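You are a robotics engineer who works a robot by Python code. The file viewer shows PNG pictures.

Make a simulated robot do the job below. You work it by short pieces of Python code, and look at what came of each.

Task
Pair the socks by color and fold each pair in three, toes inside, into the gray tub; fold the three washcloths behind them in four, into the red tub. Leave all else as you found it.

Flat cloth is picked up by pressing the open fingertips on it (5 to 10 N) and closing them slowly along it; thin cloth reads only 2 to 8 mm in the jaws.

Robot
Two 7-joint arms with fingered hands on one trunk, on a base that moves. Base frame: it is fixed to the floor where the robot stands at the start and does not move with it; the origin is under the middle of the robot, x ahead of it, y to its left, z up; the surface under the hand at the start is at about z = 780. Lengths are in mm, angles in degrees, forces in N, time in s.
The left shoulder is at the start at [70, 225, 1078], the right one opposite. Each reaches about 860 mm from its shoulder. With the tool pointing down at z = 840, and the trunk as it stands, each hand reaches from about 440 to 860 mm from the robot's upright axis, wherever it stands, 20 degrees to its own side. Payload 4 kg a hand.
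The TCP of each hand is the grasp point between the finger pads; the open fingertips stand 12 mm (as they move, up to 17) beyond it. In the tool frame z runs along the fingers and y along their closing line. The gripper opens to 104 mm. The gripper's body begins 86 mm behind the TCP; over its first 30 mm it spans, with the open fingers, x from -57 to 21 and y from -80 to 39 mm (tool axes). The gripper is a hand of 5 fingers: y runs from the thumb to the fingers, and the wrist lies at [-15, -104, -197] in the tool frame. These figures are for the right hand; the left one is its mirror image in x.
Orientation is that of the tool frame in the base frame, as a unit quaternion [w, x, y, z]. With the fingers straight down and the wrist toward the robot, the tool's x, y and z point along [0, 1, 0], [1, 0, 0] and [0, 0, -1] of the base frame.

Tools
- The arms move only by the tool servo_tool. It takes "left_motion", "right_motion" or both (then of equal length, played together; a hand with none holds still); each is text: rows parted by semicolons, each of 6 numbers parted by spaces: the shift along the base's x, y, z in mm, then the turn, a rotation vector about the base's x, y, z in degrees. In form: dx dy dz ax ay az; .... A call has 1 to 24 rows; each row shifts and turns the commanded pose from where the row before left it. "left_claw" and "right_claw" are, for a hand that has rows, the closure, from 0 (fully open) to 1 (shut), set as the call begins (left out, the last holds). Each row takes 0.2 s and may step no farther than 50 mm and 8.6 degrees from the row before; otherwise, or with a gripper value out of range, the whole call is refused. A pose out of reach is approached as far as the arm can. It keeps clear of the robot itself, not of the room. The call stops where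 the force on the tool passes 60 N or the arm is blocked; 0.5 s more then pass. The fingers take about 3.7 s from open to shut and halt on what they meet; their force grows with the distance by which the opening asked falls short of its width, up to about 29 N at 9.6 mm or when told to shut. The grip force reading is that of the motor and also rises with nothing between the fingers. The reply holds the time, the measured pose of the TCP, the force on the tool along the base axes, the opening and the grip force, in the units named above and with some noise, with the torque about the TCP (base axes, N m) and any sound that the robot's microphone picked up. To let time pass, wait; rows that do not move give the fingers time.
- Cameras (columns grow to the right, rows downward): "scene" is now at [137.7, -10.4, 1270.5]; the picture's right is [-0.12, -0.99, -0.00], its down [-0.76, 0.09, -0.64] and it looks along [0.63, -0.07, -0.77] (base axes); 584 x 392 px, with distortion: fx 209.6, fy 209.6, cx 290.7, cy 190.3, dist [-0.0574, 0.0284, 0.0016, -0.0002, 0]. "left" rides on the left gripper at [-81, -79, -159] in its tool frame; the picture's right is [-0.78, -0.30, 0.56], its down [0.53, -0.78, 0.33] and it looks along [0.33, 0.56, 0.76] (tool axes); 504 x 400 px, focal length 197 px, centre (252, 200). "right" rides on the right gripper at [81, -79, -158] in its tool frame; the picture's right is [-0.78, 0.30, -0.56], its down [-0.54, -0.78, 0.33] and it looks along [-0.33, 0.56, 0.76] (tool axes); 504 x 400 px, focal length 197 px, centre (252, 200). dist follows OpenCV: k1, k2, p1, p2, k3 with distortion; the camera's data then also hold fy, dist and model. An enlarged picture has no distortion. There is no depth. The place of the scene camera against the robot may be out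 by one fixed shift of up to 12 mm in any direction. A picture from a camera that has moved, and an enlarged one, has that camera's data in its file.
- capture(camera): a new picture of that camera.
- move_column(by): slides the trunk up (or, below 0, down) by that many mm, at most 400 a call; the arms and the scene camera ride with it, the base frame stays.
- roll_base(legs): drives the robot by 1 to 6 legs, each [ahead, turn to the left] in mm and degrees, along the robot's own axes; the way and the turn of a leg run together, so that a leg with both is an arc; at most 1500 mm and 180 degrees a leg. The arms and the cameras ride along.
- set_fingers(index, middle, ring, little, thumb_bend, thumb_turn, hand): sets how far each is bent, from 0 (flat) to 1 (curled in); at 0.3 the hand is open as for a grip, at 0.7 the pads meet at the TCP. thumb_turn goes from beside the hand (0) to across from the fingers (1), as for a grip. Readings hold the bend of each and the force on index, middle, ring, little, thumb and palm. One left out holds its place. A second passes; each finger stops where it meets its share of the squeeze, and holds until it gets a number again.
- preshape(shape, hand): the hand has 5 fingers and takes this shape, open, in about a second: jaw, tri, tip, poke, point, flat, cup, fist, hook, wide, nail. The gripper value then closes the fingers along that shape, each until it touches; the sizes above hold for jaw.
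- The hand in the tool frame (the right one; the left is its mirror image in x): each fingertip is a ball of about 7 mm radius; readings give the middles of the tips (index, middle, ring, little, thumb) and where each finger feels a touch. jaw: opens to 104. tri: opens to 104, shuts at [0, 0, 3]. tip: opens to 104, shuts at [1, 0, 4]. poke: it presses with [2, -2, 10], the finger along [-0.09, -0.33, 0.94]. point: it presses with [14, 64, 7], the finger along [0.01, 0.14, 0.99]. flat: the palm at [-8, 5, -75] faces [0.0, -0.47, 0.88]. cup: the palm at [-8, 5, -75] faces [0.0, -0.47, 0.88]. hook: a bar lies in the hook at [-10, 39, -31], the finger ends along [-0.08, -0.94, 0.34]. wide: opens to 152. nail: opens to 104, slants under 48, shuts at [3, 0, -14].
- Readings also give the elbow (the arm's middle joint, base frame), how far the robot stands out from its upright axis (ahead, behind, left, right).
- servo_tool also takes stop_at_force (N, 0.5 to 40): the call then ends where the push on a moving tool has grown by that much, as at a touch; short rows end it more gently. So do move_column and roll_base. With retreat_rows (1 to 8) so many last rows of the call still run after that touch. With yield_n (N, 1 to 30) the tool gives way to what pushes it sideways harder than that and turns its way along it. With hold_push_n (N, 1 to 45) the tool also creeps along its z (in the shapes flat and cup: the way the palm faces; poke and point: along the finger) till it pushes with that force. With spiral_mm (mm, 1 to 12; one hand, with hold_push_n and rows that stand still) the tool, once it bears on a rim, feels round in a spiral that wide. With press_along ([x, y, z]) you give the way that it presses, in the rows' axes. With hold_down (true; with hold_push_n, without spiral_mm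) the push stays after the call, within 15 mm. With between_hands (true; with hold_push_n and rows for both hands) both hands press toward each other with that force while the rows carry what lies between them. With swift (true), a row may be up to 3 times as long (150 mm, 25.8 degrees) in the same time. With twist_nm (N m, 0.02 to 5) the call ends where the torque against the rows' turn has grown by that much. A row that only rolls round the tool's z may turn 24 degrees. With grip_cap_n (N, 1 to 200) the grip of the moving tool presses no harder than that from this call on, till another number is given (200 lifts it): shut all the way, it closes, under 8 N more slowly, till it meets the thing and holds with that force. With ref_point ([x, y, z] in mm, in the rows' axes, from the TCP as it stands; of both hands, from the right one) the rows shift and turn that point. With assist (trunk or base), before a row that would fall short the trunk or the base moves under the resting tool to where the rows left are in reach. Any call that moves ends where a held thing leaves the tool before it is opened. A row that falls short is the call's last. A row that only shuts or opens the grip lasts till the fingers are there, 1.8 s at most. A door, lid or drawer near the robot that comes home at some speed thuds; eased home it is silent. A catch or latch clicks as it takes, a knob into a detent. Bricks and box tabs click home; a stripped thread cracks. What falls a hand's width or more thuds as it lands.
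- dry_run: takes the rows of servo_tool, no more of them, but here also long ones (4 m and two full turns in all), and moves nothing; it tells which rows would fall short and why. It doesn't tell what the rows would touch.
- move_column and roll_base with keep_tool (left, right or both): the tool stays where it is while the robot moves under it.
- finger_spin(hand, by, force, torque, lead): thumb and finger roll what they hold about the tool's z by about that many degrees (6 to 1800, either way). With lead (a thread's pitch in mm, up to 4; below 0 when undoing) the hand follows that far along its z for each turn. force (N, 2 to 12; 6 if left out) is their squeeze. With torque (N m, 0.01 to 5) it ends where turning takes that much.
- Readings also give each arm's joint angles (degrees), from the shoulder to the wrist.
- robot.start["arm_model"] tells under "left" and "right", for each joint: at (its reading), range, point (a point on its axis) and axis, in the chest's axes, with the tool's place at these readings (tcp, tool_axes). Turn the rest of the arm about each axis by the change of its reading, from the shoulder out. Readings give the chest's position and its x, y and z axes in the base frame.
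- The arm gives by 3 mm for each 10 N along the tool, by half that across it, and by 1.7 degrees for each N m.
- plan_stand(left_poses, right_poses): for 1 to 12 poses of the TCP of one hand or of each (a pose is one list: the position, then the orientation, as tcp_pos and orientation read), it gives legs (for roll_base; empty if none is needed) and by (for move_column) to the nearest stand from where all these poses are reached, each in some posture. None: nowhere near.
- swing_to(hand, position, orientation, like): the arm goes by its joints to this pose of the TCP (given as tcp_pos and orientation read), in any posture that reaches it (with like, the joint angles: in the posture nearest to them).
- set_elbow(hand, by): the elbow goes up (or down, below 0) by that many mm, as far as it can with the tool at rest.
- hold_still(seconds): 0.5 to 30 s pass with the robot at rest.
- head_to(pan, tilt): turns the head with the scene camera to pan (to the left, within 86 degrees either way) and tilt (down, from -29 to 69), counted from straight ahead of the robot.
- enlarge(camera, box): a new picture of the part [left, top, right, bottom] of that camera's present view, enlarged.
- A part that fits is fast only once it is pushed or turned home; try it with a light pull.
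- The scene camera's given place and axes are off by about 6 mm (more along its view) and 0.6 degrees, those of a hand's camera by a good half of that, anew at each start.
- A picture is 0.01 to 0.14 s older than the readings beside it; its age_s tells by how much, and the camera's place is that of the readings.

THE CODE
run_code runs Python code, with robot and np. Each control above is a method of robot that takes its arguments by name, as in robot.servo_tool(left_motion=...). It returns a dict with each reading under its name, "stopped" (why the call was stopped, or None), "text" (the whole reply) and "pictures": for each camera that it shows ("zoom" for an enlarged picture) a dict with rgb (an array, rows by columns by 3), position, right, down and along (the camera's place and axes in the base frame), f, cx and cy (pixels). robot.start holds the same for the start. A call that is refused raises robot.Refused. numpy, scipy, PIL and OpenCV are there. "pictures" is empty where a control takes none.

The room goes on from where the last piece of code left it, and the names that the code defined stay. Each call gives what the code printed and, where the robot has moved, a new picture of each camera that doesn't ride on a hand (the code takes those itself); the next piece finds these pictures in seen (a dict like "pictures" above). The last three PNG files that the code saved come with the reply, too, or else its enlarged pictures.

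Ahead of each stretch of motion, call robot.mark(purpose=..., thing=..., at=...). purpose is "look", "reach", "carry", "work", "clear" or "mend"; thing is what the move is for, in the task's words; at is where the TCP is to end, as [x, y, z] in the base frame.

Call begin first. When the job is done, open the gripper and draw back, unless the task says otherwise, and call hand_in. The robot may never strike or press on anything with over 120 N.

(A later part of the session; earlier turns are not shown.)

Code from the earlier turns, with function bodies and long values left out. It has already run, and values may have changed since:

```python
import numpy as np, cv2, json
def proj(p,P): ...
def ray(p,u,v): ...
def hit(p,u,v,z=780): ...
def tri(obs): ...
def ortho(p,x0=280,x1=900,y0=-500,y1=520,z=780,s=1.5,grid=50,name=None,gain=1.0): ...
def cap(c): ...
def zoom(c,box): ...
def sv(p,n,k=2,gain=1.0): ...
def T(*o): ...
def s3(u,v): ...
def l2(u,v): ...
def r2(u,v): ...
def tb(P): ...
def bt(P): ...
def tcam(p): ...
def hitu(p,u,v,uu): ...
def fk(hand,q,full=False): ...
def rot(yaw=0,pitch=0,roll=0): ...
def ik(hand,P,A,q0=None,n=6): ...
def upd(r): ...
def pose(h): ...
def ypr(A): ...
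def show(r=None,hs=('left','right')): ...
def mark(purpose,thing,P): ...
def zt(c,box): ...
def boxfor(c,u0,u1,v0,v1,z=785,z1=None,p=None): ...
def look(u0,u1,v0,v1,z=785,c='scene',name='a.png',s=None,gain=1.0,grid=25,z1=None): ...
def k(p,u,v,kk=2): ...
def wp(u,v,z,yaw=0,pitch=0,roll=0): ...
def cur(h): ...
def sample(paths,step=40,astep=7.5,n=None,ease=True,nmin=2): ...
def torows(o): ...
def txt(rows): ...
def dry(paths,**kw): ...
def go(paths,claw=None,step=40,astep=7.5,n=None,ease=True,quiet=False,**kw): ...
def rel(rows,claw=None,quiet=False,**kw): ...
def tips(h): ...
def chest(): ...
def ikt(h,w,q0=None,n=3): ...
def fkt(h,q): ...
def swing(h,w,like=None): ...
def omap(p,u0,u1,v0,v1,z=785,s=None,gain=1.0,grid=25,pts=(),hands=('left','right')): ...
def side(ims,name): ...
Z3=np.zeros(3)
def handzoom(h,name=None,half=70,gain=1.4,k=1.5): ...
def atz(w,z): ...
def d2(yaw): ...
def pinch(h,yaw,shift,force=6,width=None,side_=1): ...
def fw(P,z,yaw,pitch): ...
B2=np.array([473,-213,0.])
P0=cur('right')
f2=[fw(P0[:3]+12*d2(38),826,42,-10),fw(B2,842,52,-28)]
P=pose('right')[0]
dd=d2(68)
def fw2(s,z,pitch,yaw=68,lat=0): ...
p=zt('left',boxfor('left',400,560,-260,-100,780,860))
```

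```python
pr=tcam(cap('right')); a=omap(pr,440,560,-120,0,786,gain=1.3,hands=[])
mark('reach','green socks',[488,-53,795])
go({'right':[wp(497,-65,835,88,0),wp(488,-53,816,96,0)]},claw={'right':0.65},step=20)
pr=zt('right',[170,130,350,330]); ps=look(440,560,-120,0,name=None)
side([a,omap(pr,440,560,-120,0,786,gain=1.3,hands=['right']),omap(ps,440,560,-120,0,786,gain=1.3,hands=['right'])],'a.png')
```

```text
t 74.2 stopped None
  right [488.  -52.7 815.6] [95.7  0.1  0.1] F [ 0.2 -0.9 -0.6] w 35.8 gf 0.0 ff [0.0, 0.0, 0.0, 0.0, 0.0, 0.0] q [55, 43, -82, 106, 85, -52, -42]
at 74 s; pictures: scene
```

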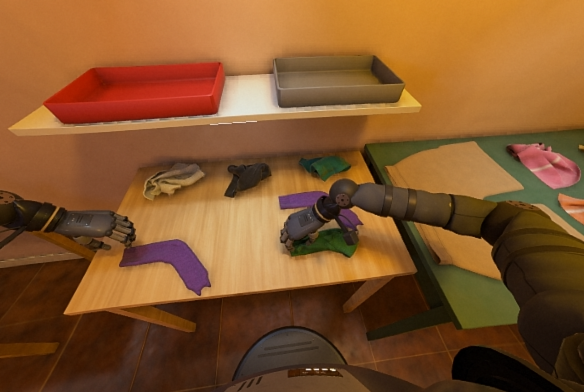

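View /workdir/runs/start0/a.png

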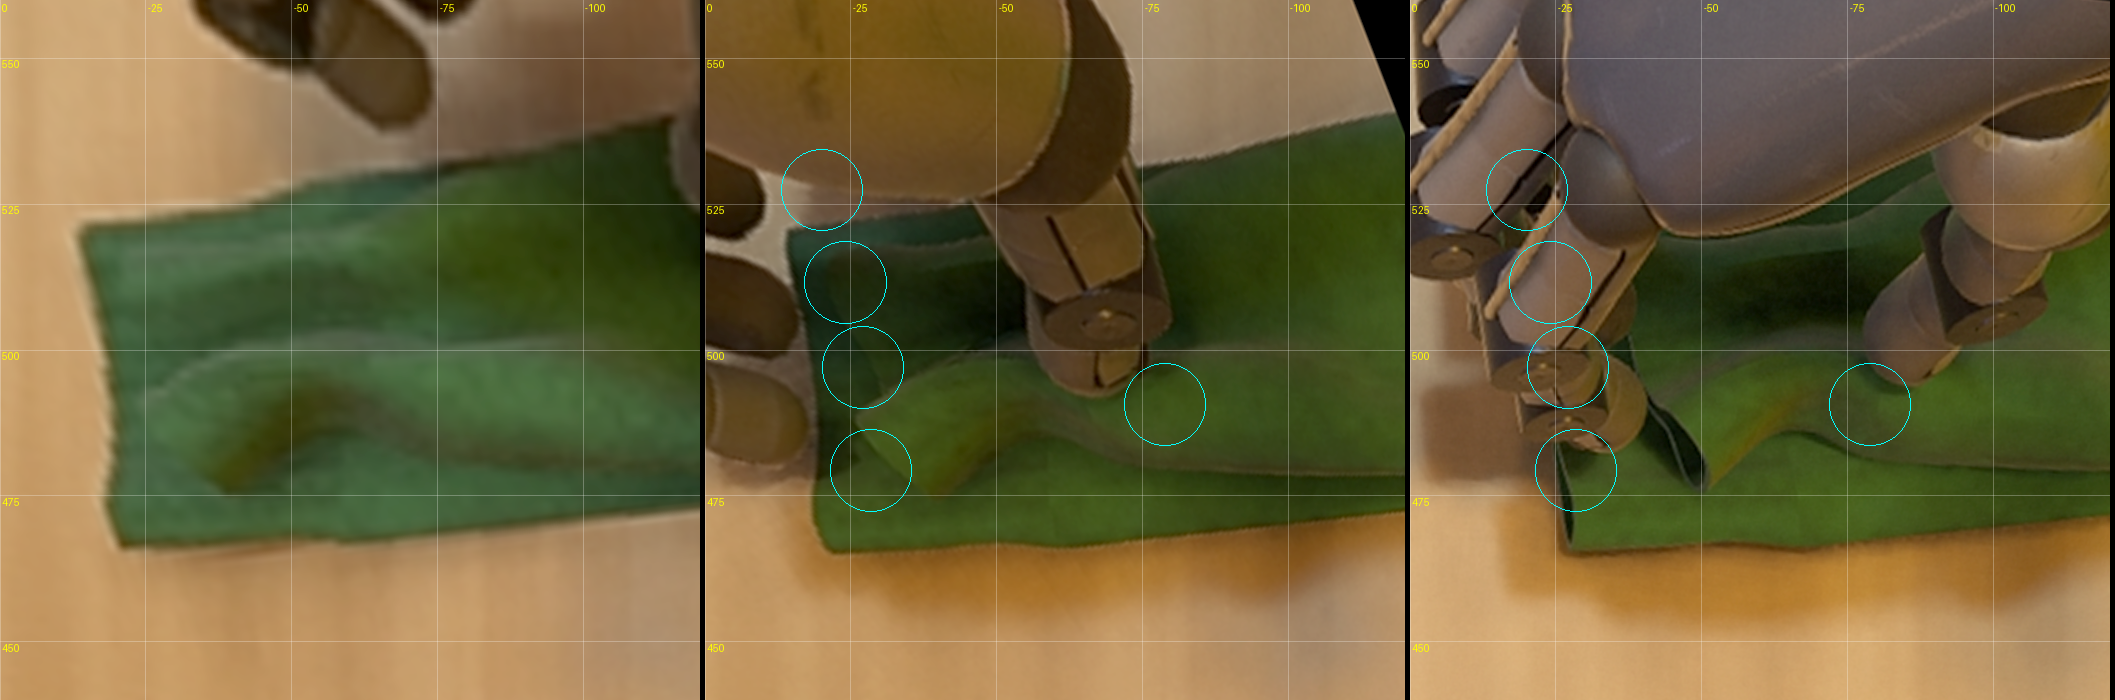

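```python
go({'right':[wp(488,-51,796,96,0)]},step=8)
pinch('right',96,-17,force=6)
handzoom('right','c.png',half=100,k=2)
A_=np.array([494,-124,0.]); P0=cur('right')
f3=[fw(P0[:3]-14*d2(96),828,94,10),fw(A_+4*d2(90),846,88,24)]
f4=[fw(A_-24*d2(80),841,80,38),fw(A_-42*d2(76),830,76,45)]
r=dry({'right':f3+f4})
mark('work','green socks',f4[-1][:3])
go({'right':f3},step=16,astep=6)
p=zt('left',boxfor('left',420,560,-220,-30,780,860)); sv(p,'b.png',gain=1.3)
p=zt('scene',boxfor('scene',420,560,-260,-30,780,850)); sv(p,'a.png',gain=1.3)
```

```text
t 75.5 stopped None
  right [488.2 -50.9 796.4] [96.3  0.1  0.2] F [-0.   0.5  0.8] w 35.8 gf 0.0 ff [0.0, 0.0, 0.0, 0.0, 0.1, 0.0] q [54, 42, -83, 104, 85, -50, -44]
t 78.6 stopped None
  right [490.1 -66.8 794.1] [96.4  0.1  0. ] F [1.4 1.1 4.2] w 0.0 gf 29.5 ff [0.0, 0.0, 0.0, 0.0, 0.0, 0.1] q [53, 44, -82, 103, 87, -50, -47]
[[7.1, 6.1, 4.8], [-10.9, 4.3, 3.5], [-26.7, -0.2, -0.2], [-42.8, 1.9, -11.5], [0.7, -8.0, 3.1]]
8 rows: every row is in reach
right fingertips at the last pose, as now bent (base frame): [[420.0, -279.0, 828.0], [434.0, -289.0, 828.0], [445.0, -302.0, 828.0], [456.0, -316.0, 838.0], [420.0, -292.0, 820.0]]
t 80.3 stopped None
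  right [ 494.  -121.   844.1] [87.8 23.9 -0. ] F [ 0.8 -1.1  0.9] w 0.0 gf 28.9 ff [0.1, 0.1, 0.0, 0.0, 0.0, 0.1] q [37, 59, -64, 104, 123, -44, -80]
at 80 s; pictures: scene, c.png, b.png, a.png
```

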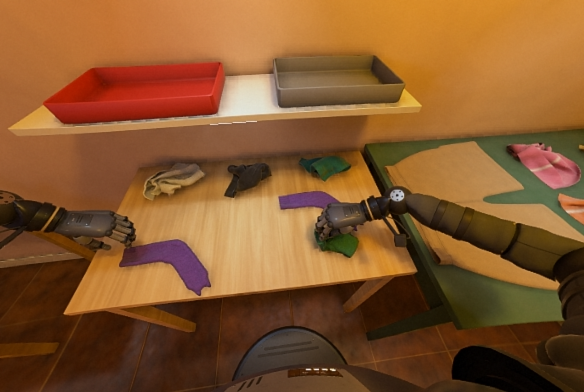

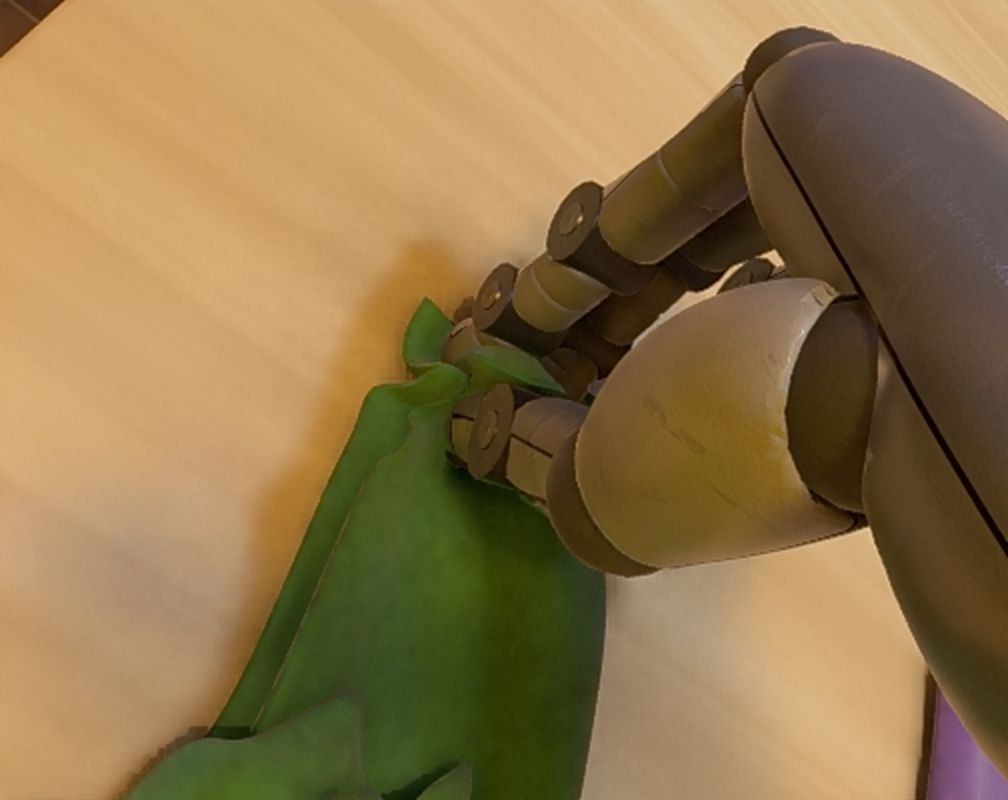

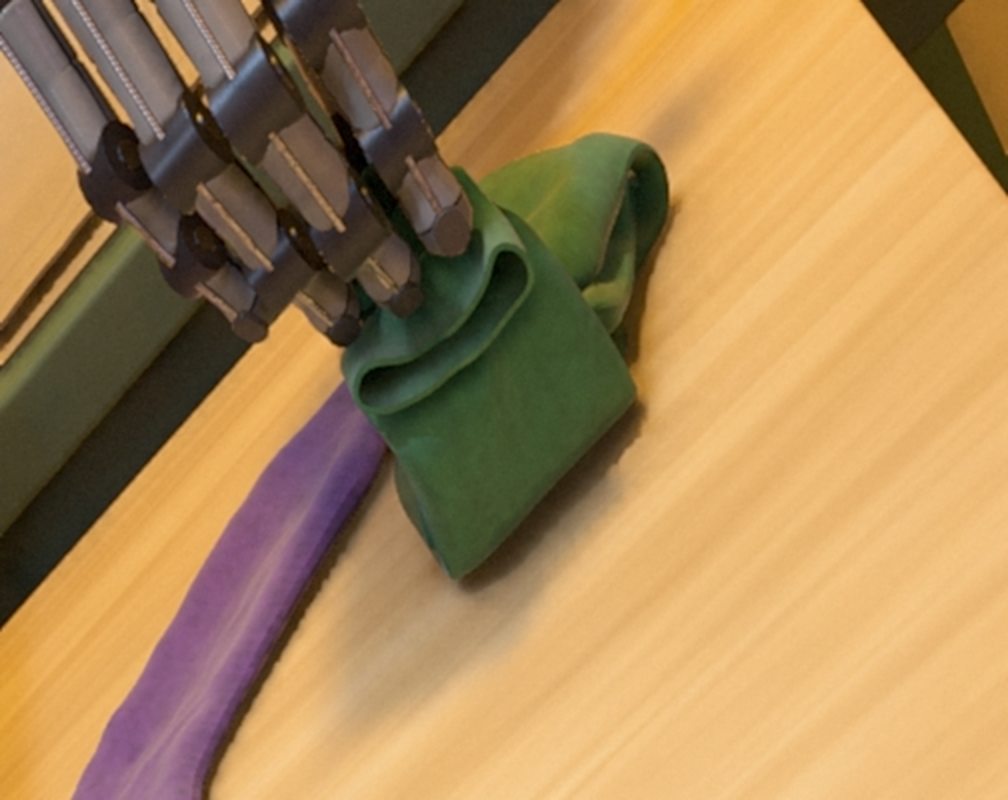

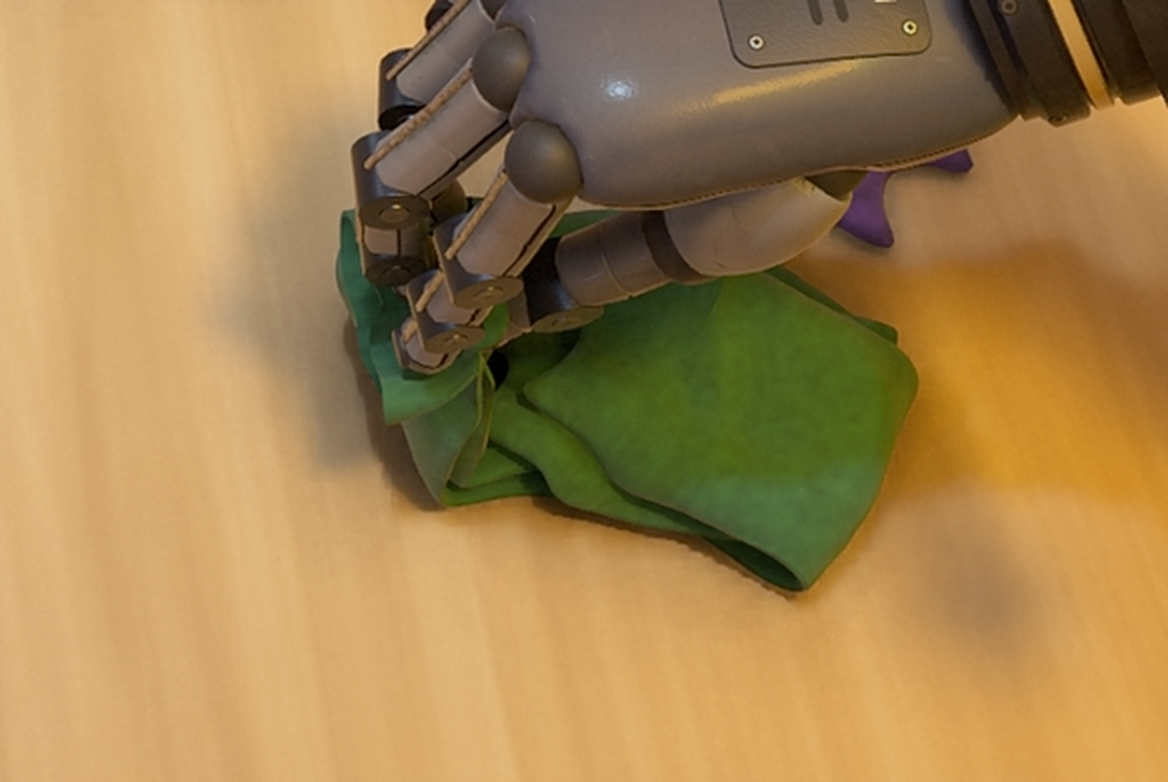

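```python
f4=[fw(A_-26*d2(80),840,80,38),fw(A_-48*d2(76),827,76,45)]
go({'right':f4},step=14,astep=6)
p=zt('scene',boxfor('scene',420,560,-260,-70,780,850)); a=sv(p,'a.png',gain=1.3,k=1.6)
r=rel({'right':[-d2(76)*2+[0,0,1]]*2+[[0,0,2.5]]*3},claw={'right':0.68})
p=zt('scene',boxfor('scene',420,560,-260,-70,780,850)); b=sv(p,'a.png',gain=1.3,k=1.6); side([a,b],'a.png')
p=zt('left',boxfor('left',420,560,-240,-60,780,860)); sv(p,'b.png',gain=1.3)
handzoom('right','c.png',half=100,k=2)
```

```text
t 81.9 stopped None
  right [ 482.6 -171.3  826.9] [75.7 44.9  0.1] F [-1.4  2.   0. ] w 0.0 gf 29.1 ff [0.0, 0.0, 0.0, 0.0, 0.0, 0.1] q [4, 58, -36, 95, 150, -51, -113]
t 83.4 stopped None
  right [ 481.2 -174.5  835.9] [75.8 44.8  0.2] F [ 0.  -1.1 -0.3] w 33.9 gf 0.0 ff [0.0, 0.0, 0.0, 0.0, 0.0, 0.0] q [-1, 55, -26, 96, 143, -54, -106]
at 83 s; pictures: scene, a.png, b.png, c.png
```

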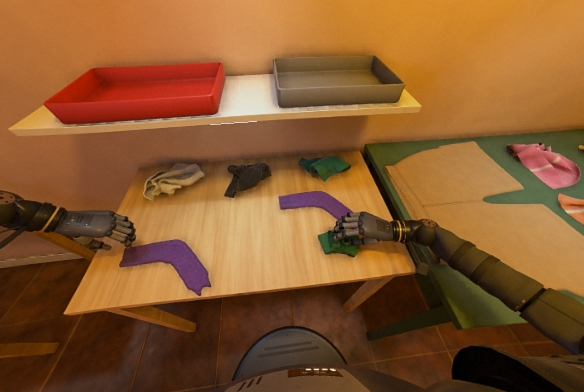

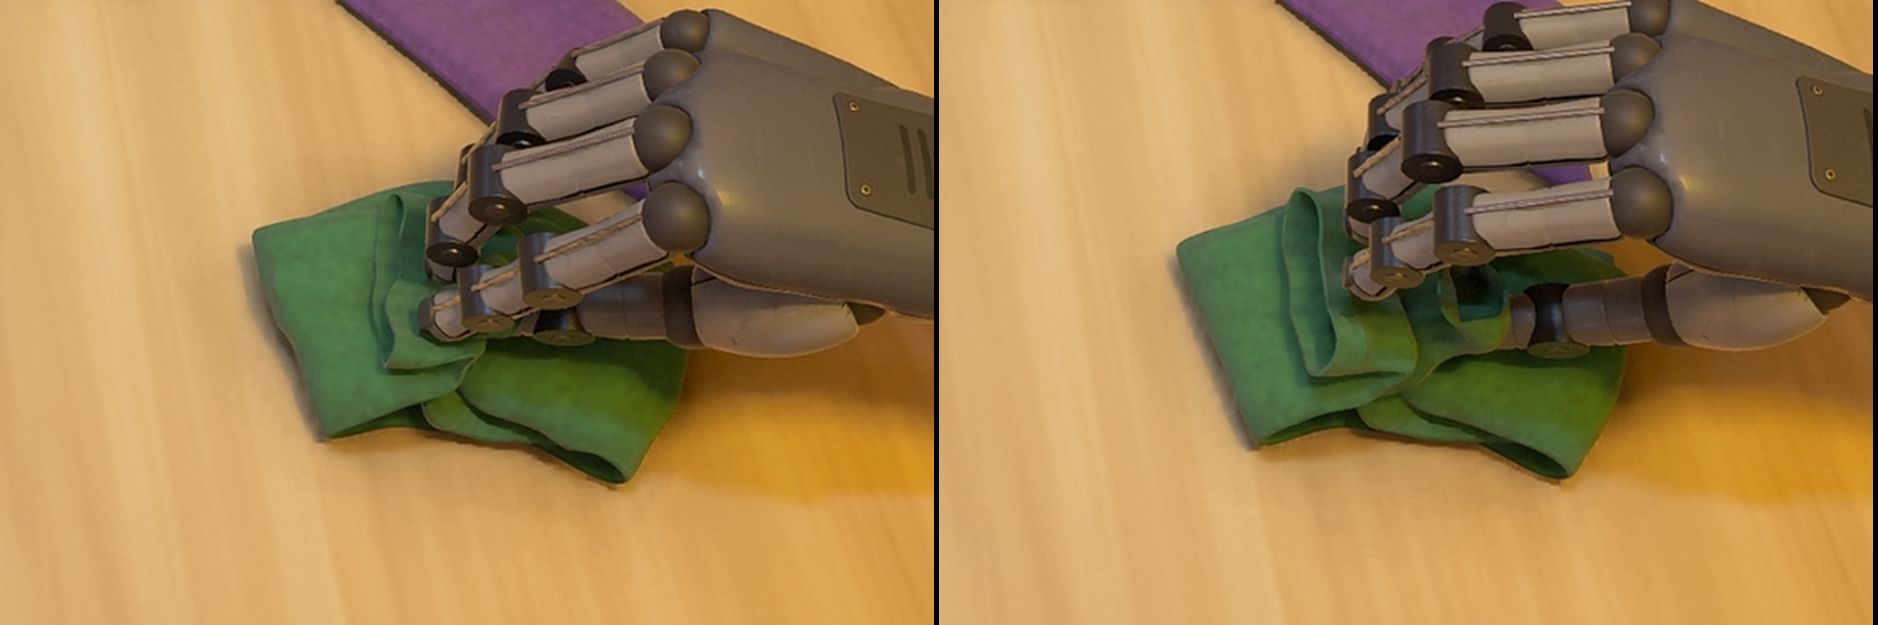

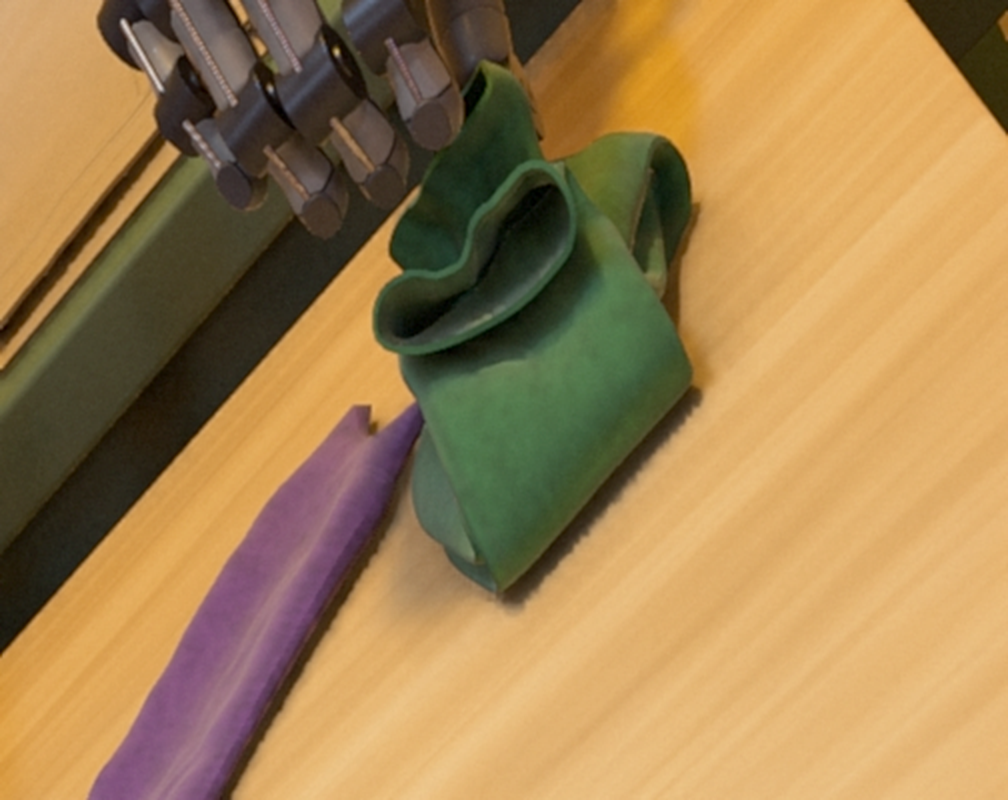

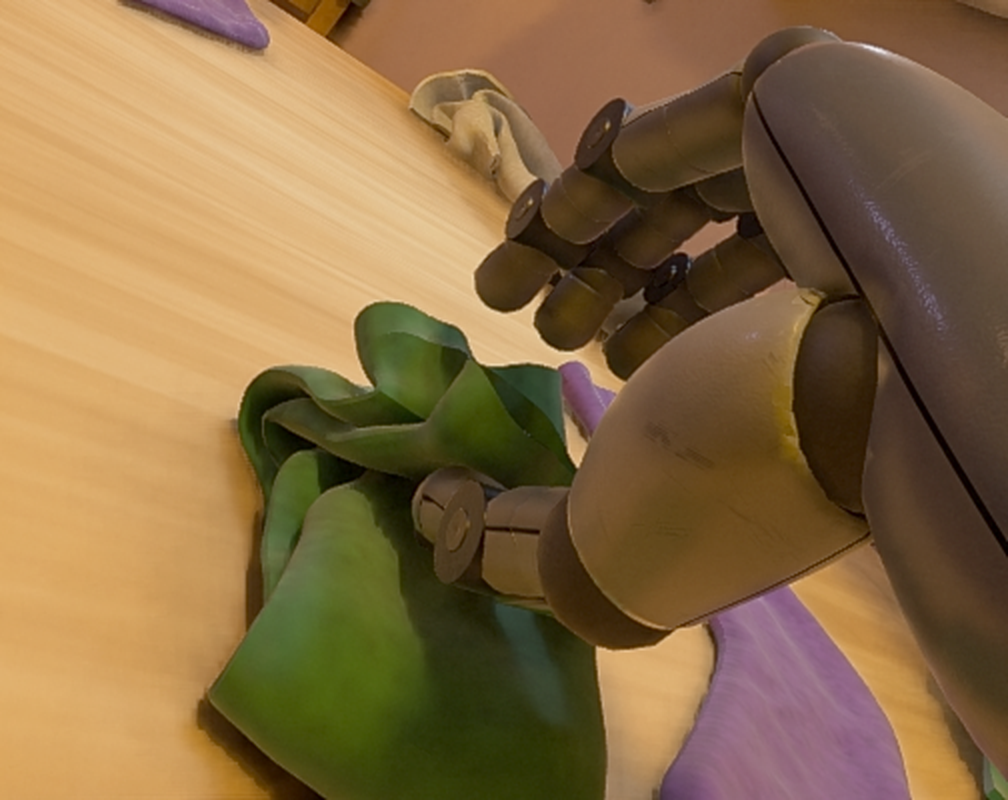

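```python
P=pose('right')[0]; dd=d2(78)
def fw2(s,z,pitch,yaw=78,lat=0): 
    Q=P+s*dd+lat*d2(yaw+90); return wp(Q[0],Q[1],z,yaw,pitch)
mark('work','green socks',fw2(-68,817,4)[:3])
go({'right':[fw2(8,838,28),fw2(12,825,8),fw2(4,820,4),fw2(-68,817,4),fw2(-78,838,4)]},claw={'right':0.45},step=14,astep=7)
p=zt('left',boxfor('left',420,560,-240,-60,780,860)); sv(p,'b.png',gain=1.3)
ps=look(400,570,-280,-70,z=795,name='a.png',gain=1.3)
handzoom('right','c.png',half=150,k=2)
```

```text
t 86.6 stopped None
  right [ 464.6 -250.4  838.4] [78.4  4.3 -0.1] F [ 0.4  0.1 -1.5] w 57.0 gf 0.0 ff [0.0, 0.0, 0.1, 0.0, 0.0, 0.0] q [24, 75, -50, 113, 104, -47, -62]
at 87 s; pictures: scene, b.png, a.png, c.png
```

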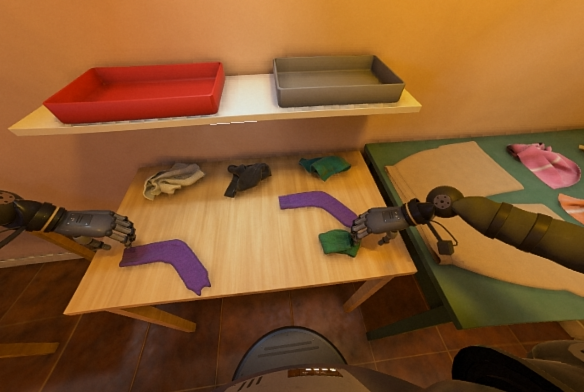

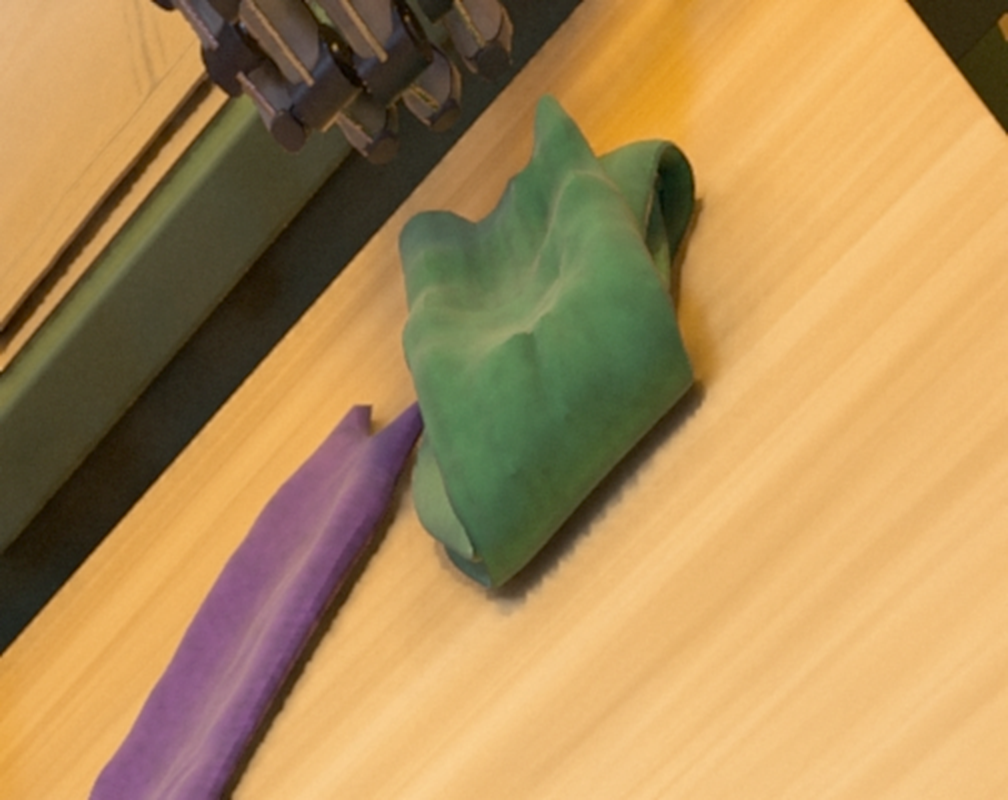

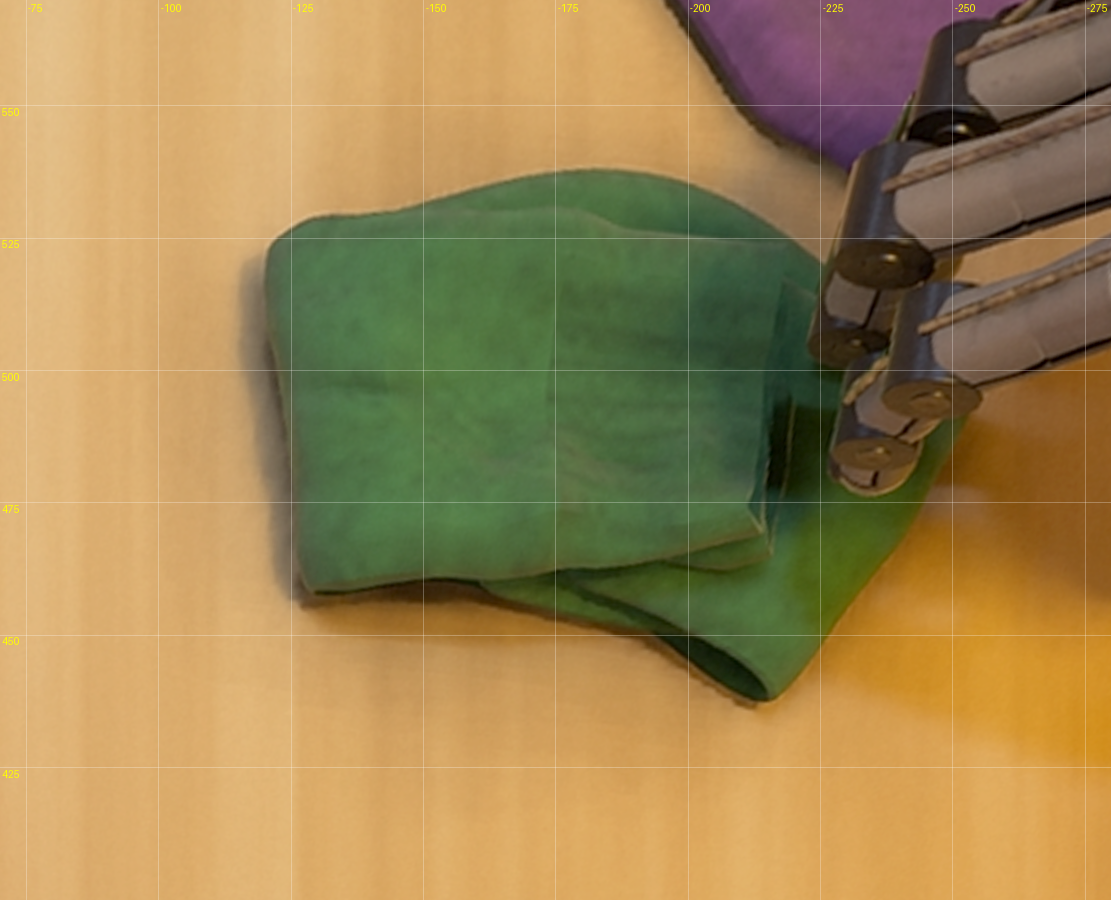

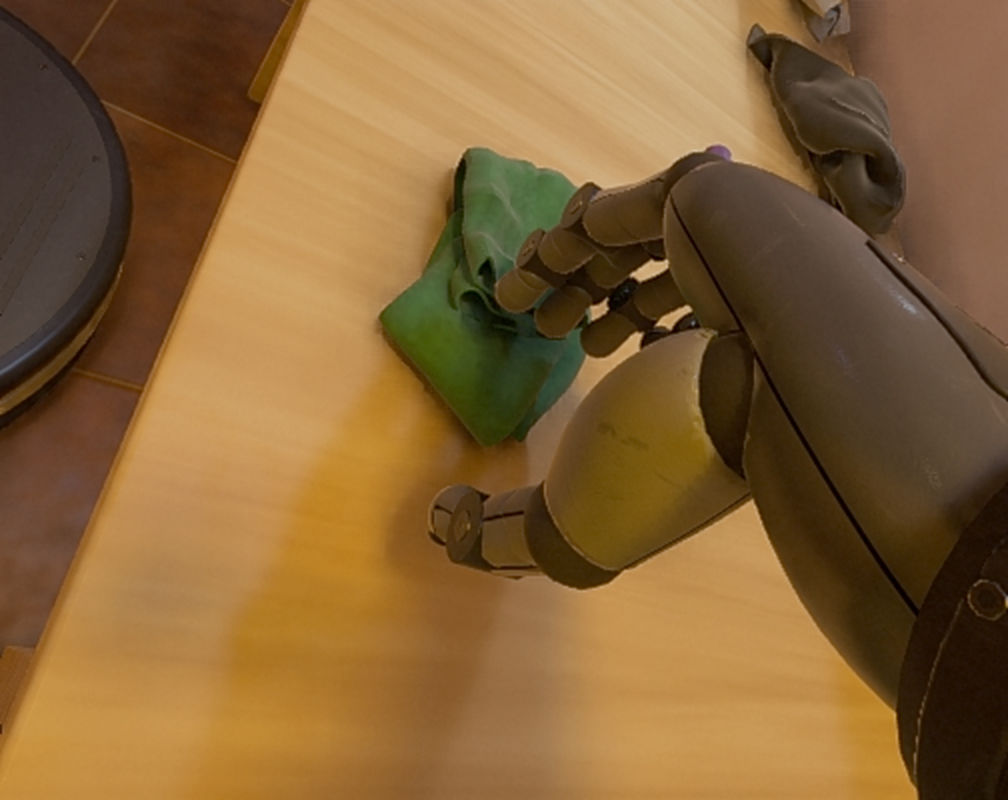

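```python
pR=[wp(480,-210,850,40,2),wp(496,-167,830,-5,0.8),wp(496,-167,793,-5,0.8)]
r=dry({'right':pR+[wp(520,-170,950,0,5),wp(590,-180,1230,5,15),wp(800,-120,1235,5,15),wp(812,-110,1150,5,10)]})
mark('reach','green socks',pR[-1][:3])
go({'right':pR[:2]+[wp(496,-167,812,-5,0.8)]},claw={'right':0.07},step=25)
pr=zt('right',[150,110,370,350]); side([omap(pr,410,600,-270,-90,790,gain=1.3,hands=['right'])],'a.png')
```

```text
37 rows: every row is in reach
right fingertips at the last pose, as now bent (base frame): [[790.0, -324.0, 1152.0], [787.0, -341.0, 1152.0], [783.0, -357.0, 1156.0], [780.0, -372.0, 1168.0], [718.0, -316.0, 1141.0]]
t 90.2 stopped None
  right [ 496.3 -167.6  812. ] [-5.2  0.4  0.2] F [ 0.9  0.2 -1.1] w 95.7 gf 0.0 ff [0.0, 0.0, 0.1, 0.1, 0.0, 0.0] q [14, 45, -49, 129, 6, -83, 65]
at 90 s; pictures: scene, a.png
```

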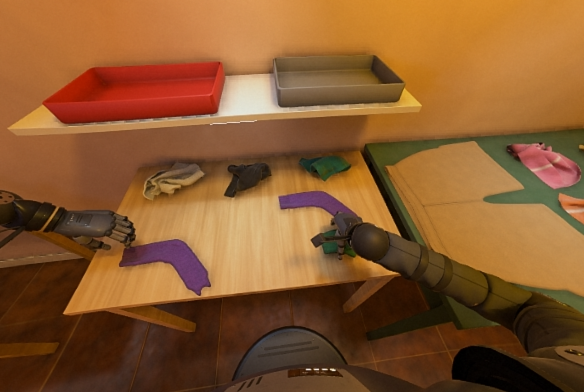

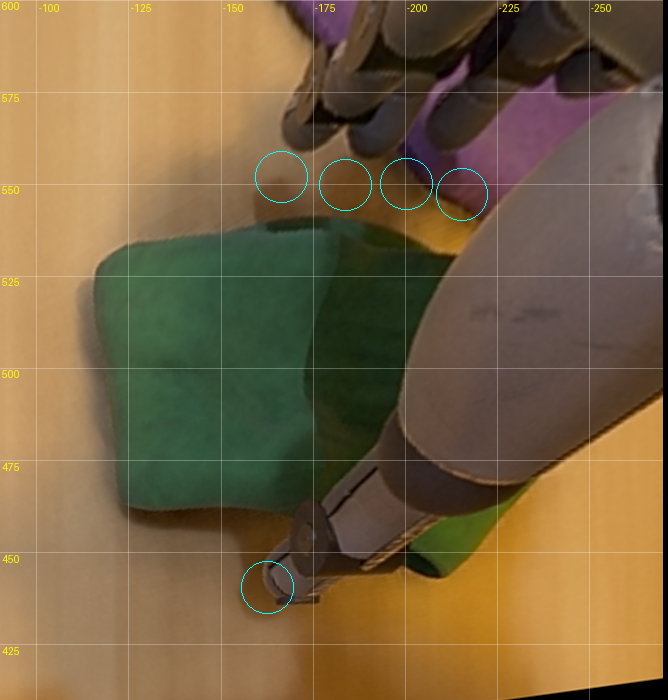

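```python
go({'right':[wp(495.5,-165,792.4,-5,0.8)]},step=10)
r=rel({'right':[Z3]*12},claw={'right':0.74})
print(r['right_fingertips'])
p=zt('left',boxfor('left',420,560,-240,-60,780,860)); sv(p,'b.png',gain=1.3)
handzoom('right','c.png',half=120,k=2)
```

```text
t 91.1 stopped None
  right [ 495.7 -164.8  791.7] [-5.2  0.9  0.1] F [-0.2  1.1 -0.7] w 95.7 gf 0.1 ff [0.0, 0.0, 0.0, 0.0, 0.0, 0.0] q [13, 44, -50, 126, 3, -80, 66]
t 94.7 stopped None
  right [ 495.8 -164.7  793.2] [-5.2  0.9  0.2] F [0.5 1.  1.9] w 14.4 gf 0.3 ff [0.0, 0.1, 0.1, 0.0, 0.0, 0.1] q [13, 44, -50, 126, 3, -80, 66]
[[6.1, 12.5, 3.6], [-11.1, 13.1, 3.1], [-28.0, 8.9, 0.9], [-41.3, 9.5, -11.6], [-0.6, -13.2, 1.9]]
at 95 s; pictures: scene, b.png, c.png
```

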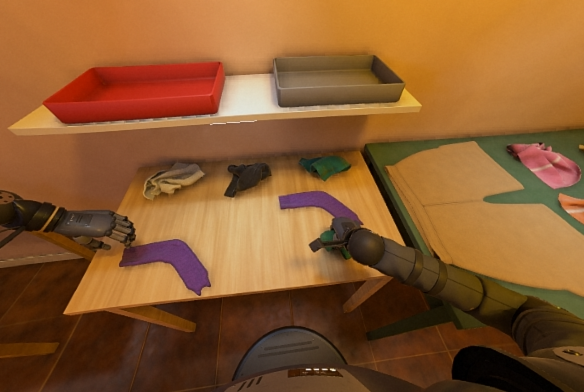

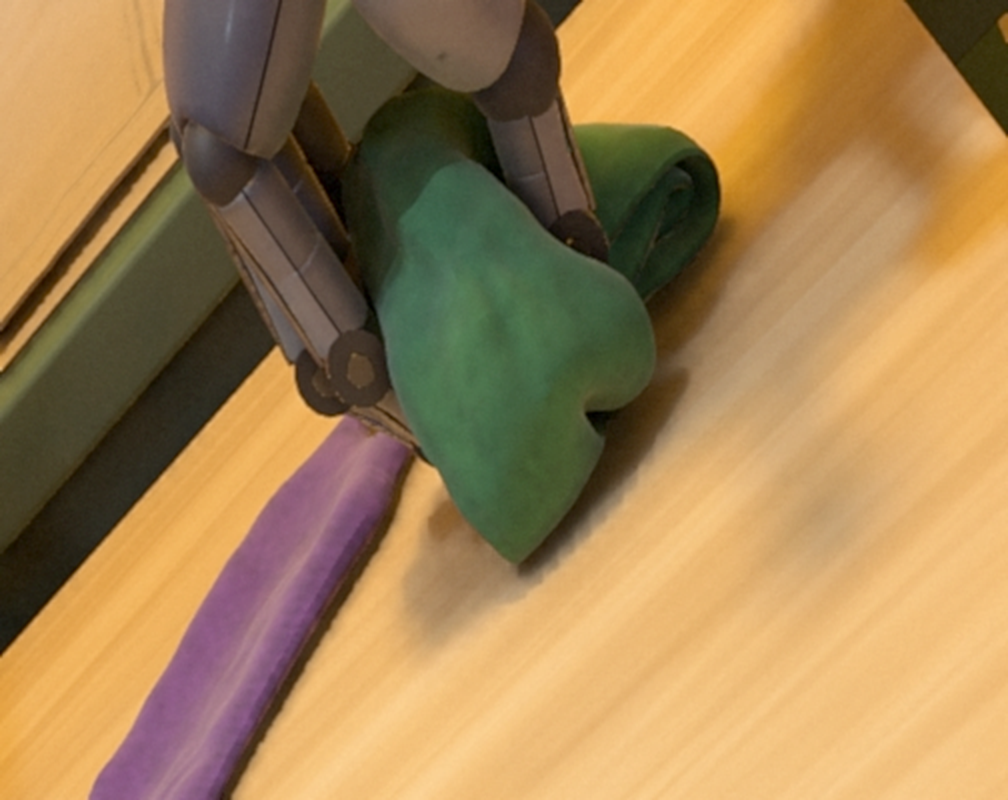

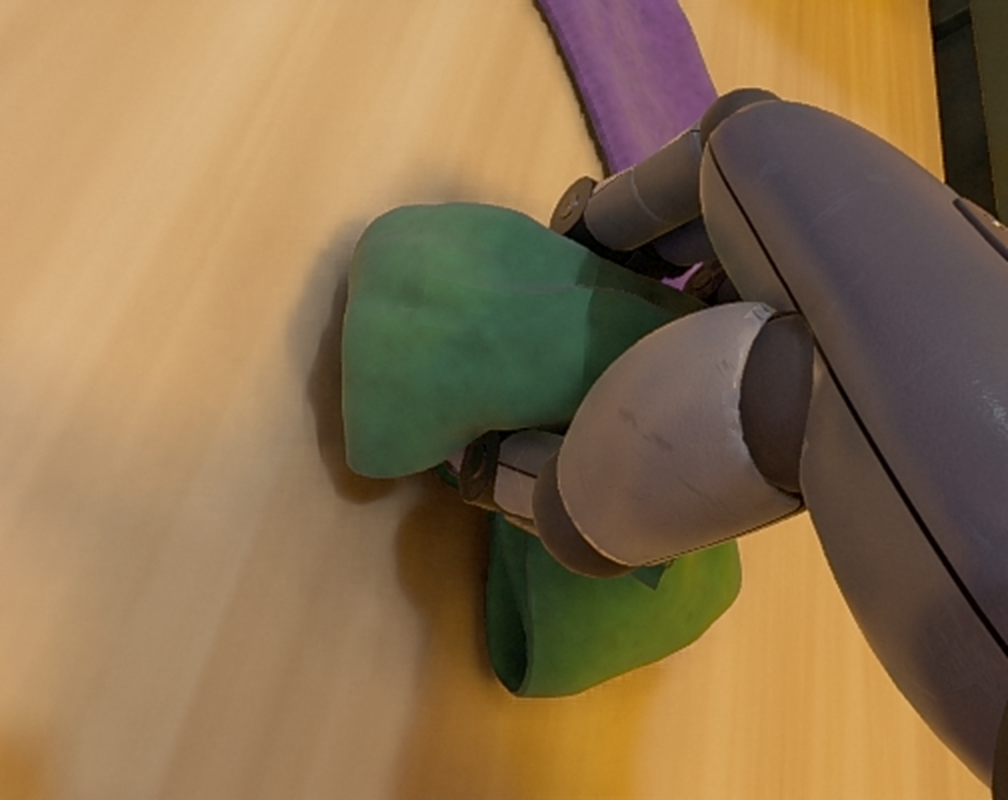

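```python
r=rel({'right':[Z3]*3},claw={'right':1},grip_cap_n=4)
print(r['right_fingertips'])
mark('carry','green socks',[812,-110,1150])
go({'right':[wp(497,-165,830,-5,1),wp(510,-167,900,-3,3)]},step=25)
p=zt('left',boxfor('left',420,580,-260,-80,840,960)); sv(p,'b.png',gain=1.3)
handzoom('right','c.png',half=120,k=2)
```

```text
t 95.8 stopped None
  right [ 495.2 -164.6  793.4] [-5.2  0.9  0.2] F [-1.   2.3  1.2] w 8.6 gf 4.0 ff [0.1, 0.0, 0.1, 0.1, 0.0, 0.1] q [13, 44, -50, 126, 3, -80, 66]
[[5.9, 11.8, 3.9], [-10.7, 10.3, 3.6], [-28.8, 7.3, 1.7], [-42.0, 8.9, -11.3], [-0.5, -10.4, 3.1]]
t 97.5 stopped None
  right [ 509.9 -167.1  898.6] [-2.6  3.3 -0.4] F [ 2.6 -0.9  0. ] w 8.6 gf 3.6 ff [0.1, 0.1, 0.1, 0.1, 0.0, 0.0] q [23, 45, -44, 137, 15, -93, 60]
at 98 s; pictures: scene, b.png, c.png
```

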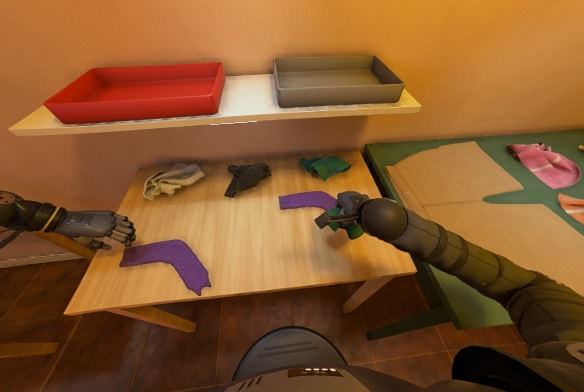

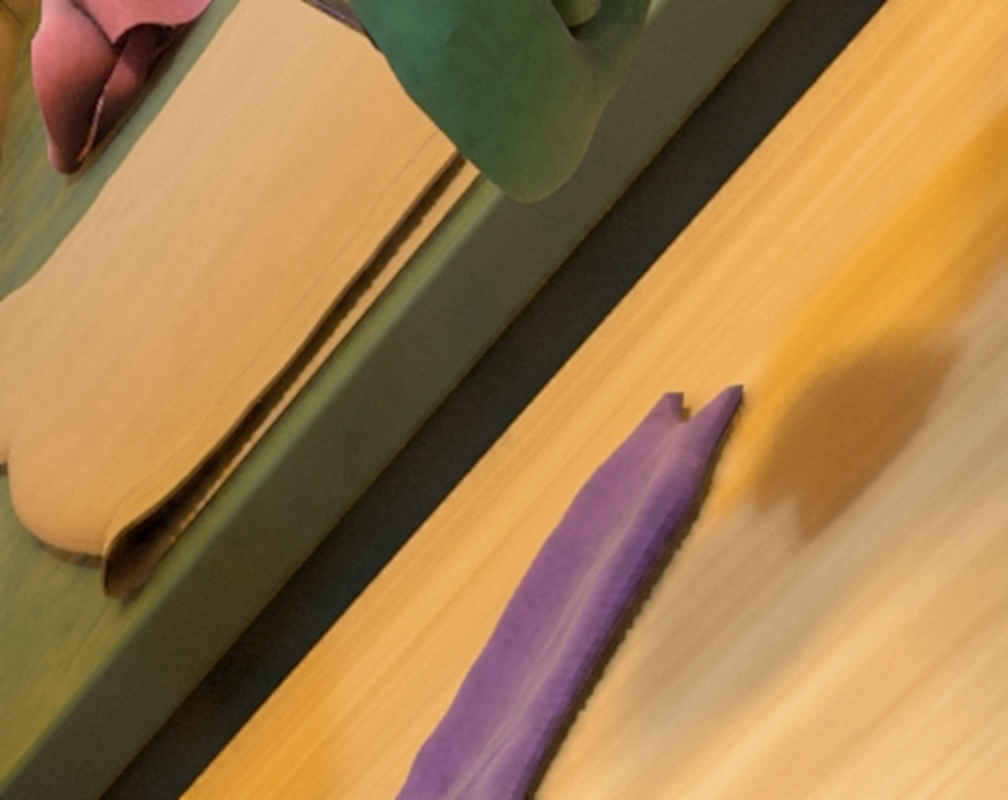

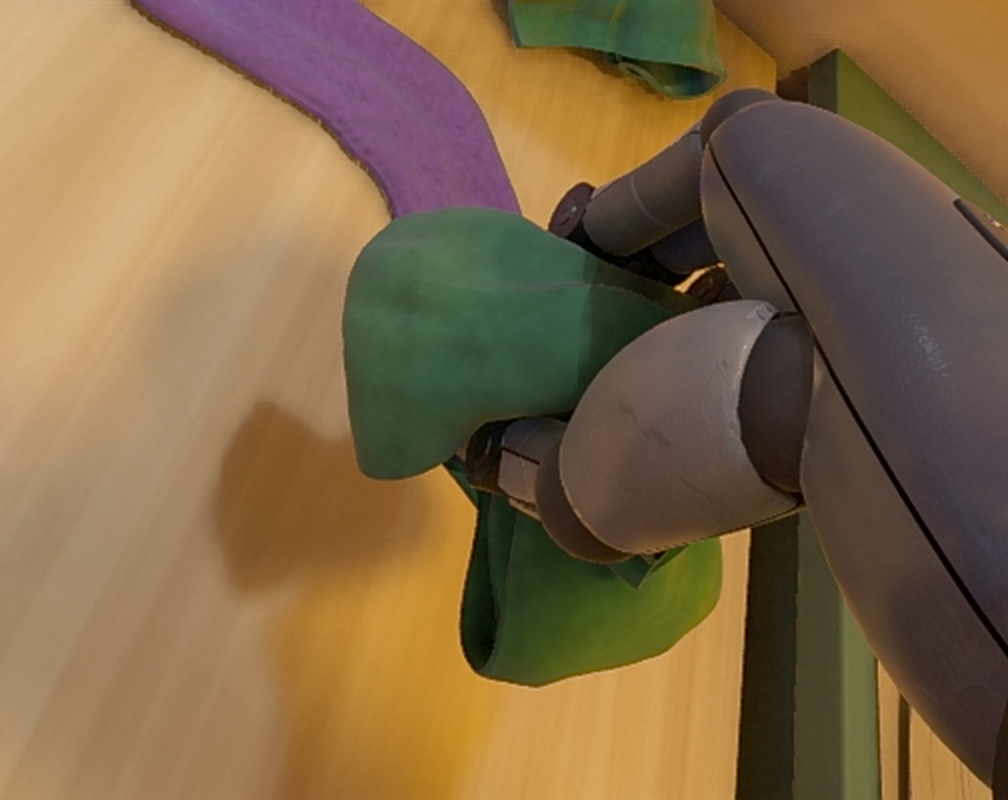

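```python
pR=[wp(560,-163,1080,0,5),wp(610,-150,1215,3,10),wp(700,-125,1243,5,10),wp(803,-99,1222,5,4),wp(812,-97,1172,5,1)]
r=dry({'right':pR+[wp(812,-97,1140,5,1)]})
if 'would fall short' not in r['text']:
    go({'right':pR},step=40)
    sv(cap('right'),'b.png',gain=1.3)
    p=zt('scene',[260,10,420,120]); sv(p,'a.png')
```

```text
17 rows: every row is in reach
right fingertips at the last pose, as now bent (base frame): [[768.0, -306.0, 1137.0], [766.0, -323.0, 1136.0], [758.0, -339.0, 1139.0], [756.0, -353.0, 1152.0], [746.0, -308.0, 1138.0]]
t 101.2 stopped None
  right [ 813.   -97.  1172.1] [4.9 1.  0.3] F [ 0.8 -1.8  0.7] w 8.6 gf 3.0 ff [0.0, 0.1, 0.0, 0.0, 0.1, 0.0] q [92, 15, -60, 56, 54, -84, 30]
at 102 s; pictures: scene, b.png, a.png
```

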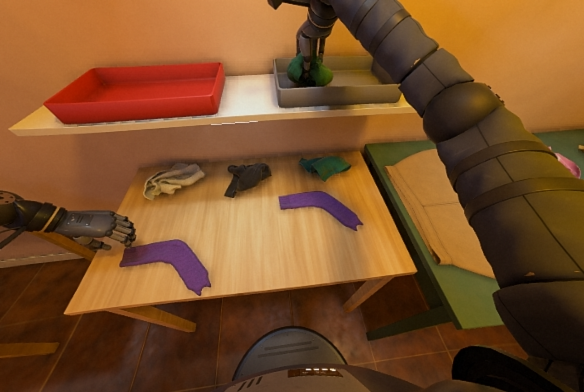

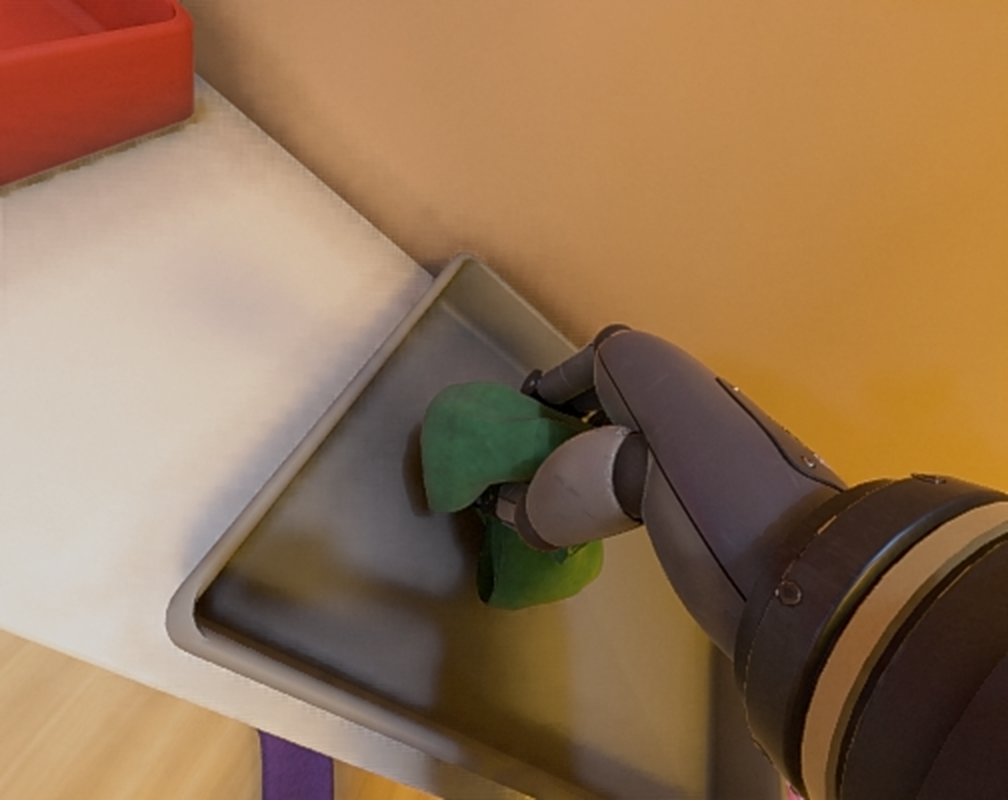

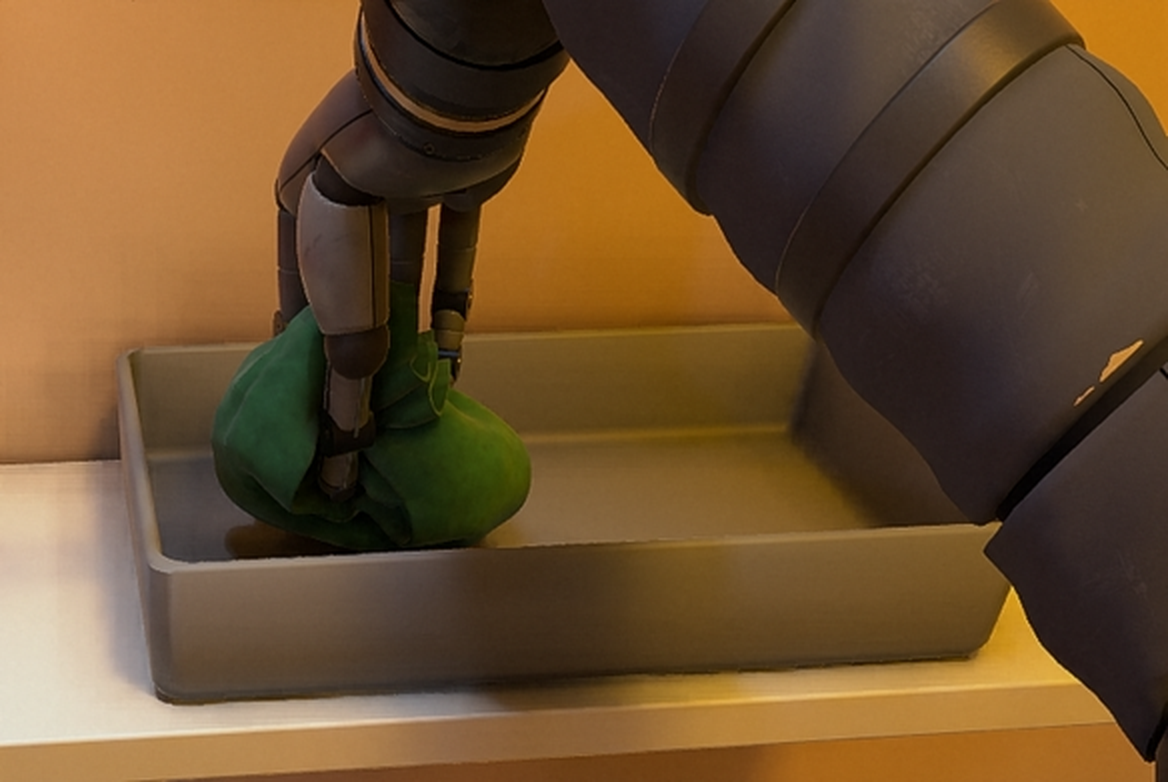

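```python
r=rel({'right':[[0,0,-5]]*6+[[0,0,2.5]]},stop_at_force=5,retreat_rows=1)
```

```text
t 103.5 stopped stopped in row 7 (right hand): the force on the tool changed by as much as was asked; the commanded pose now lies on the row's line, as far along as the tool got
  right [ 812.4  -96.8 1149.8] [4.9 1.4 0.3] F [ 0.4 -1.2  1.1] w 7.7 gf 3.8 ff [0.0, 0.0, 0.0, 0.0, 0.0, 0.0] q [90, 16, -60, 59, 52, -82, 31]
at 103 s; pictures: scene
```

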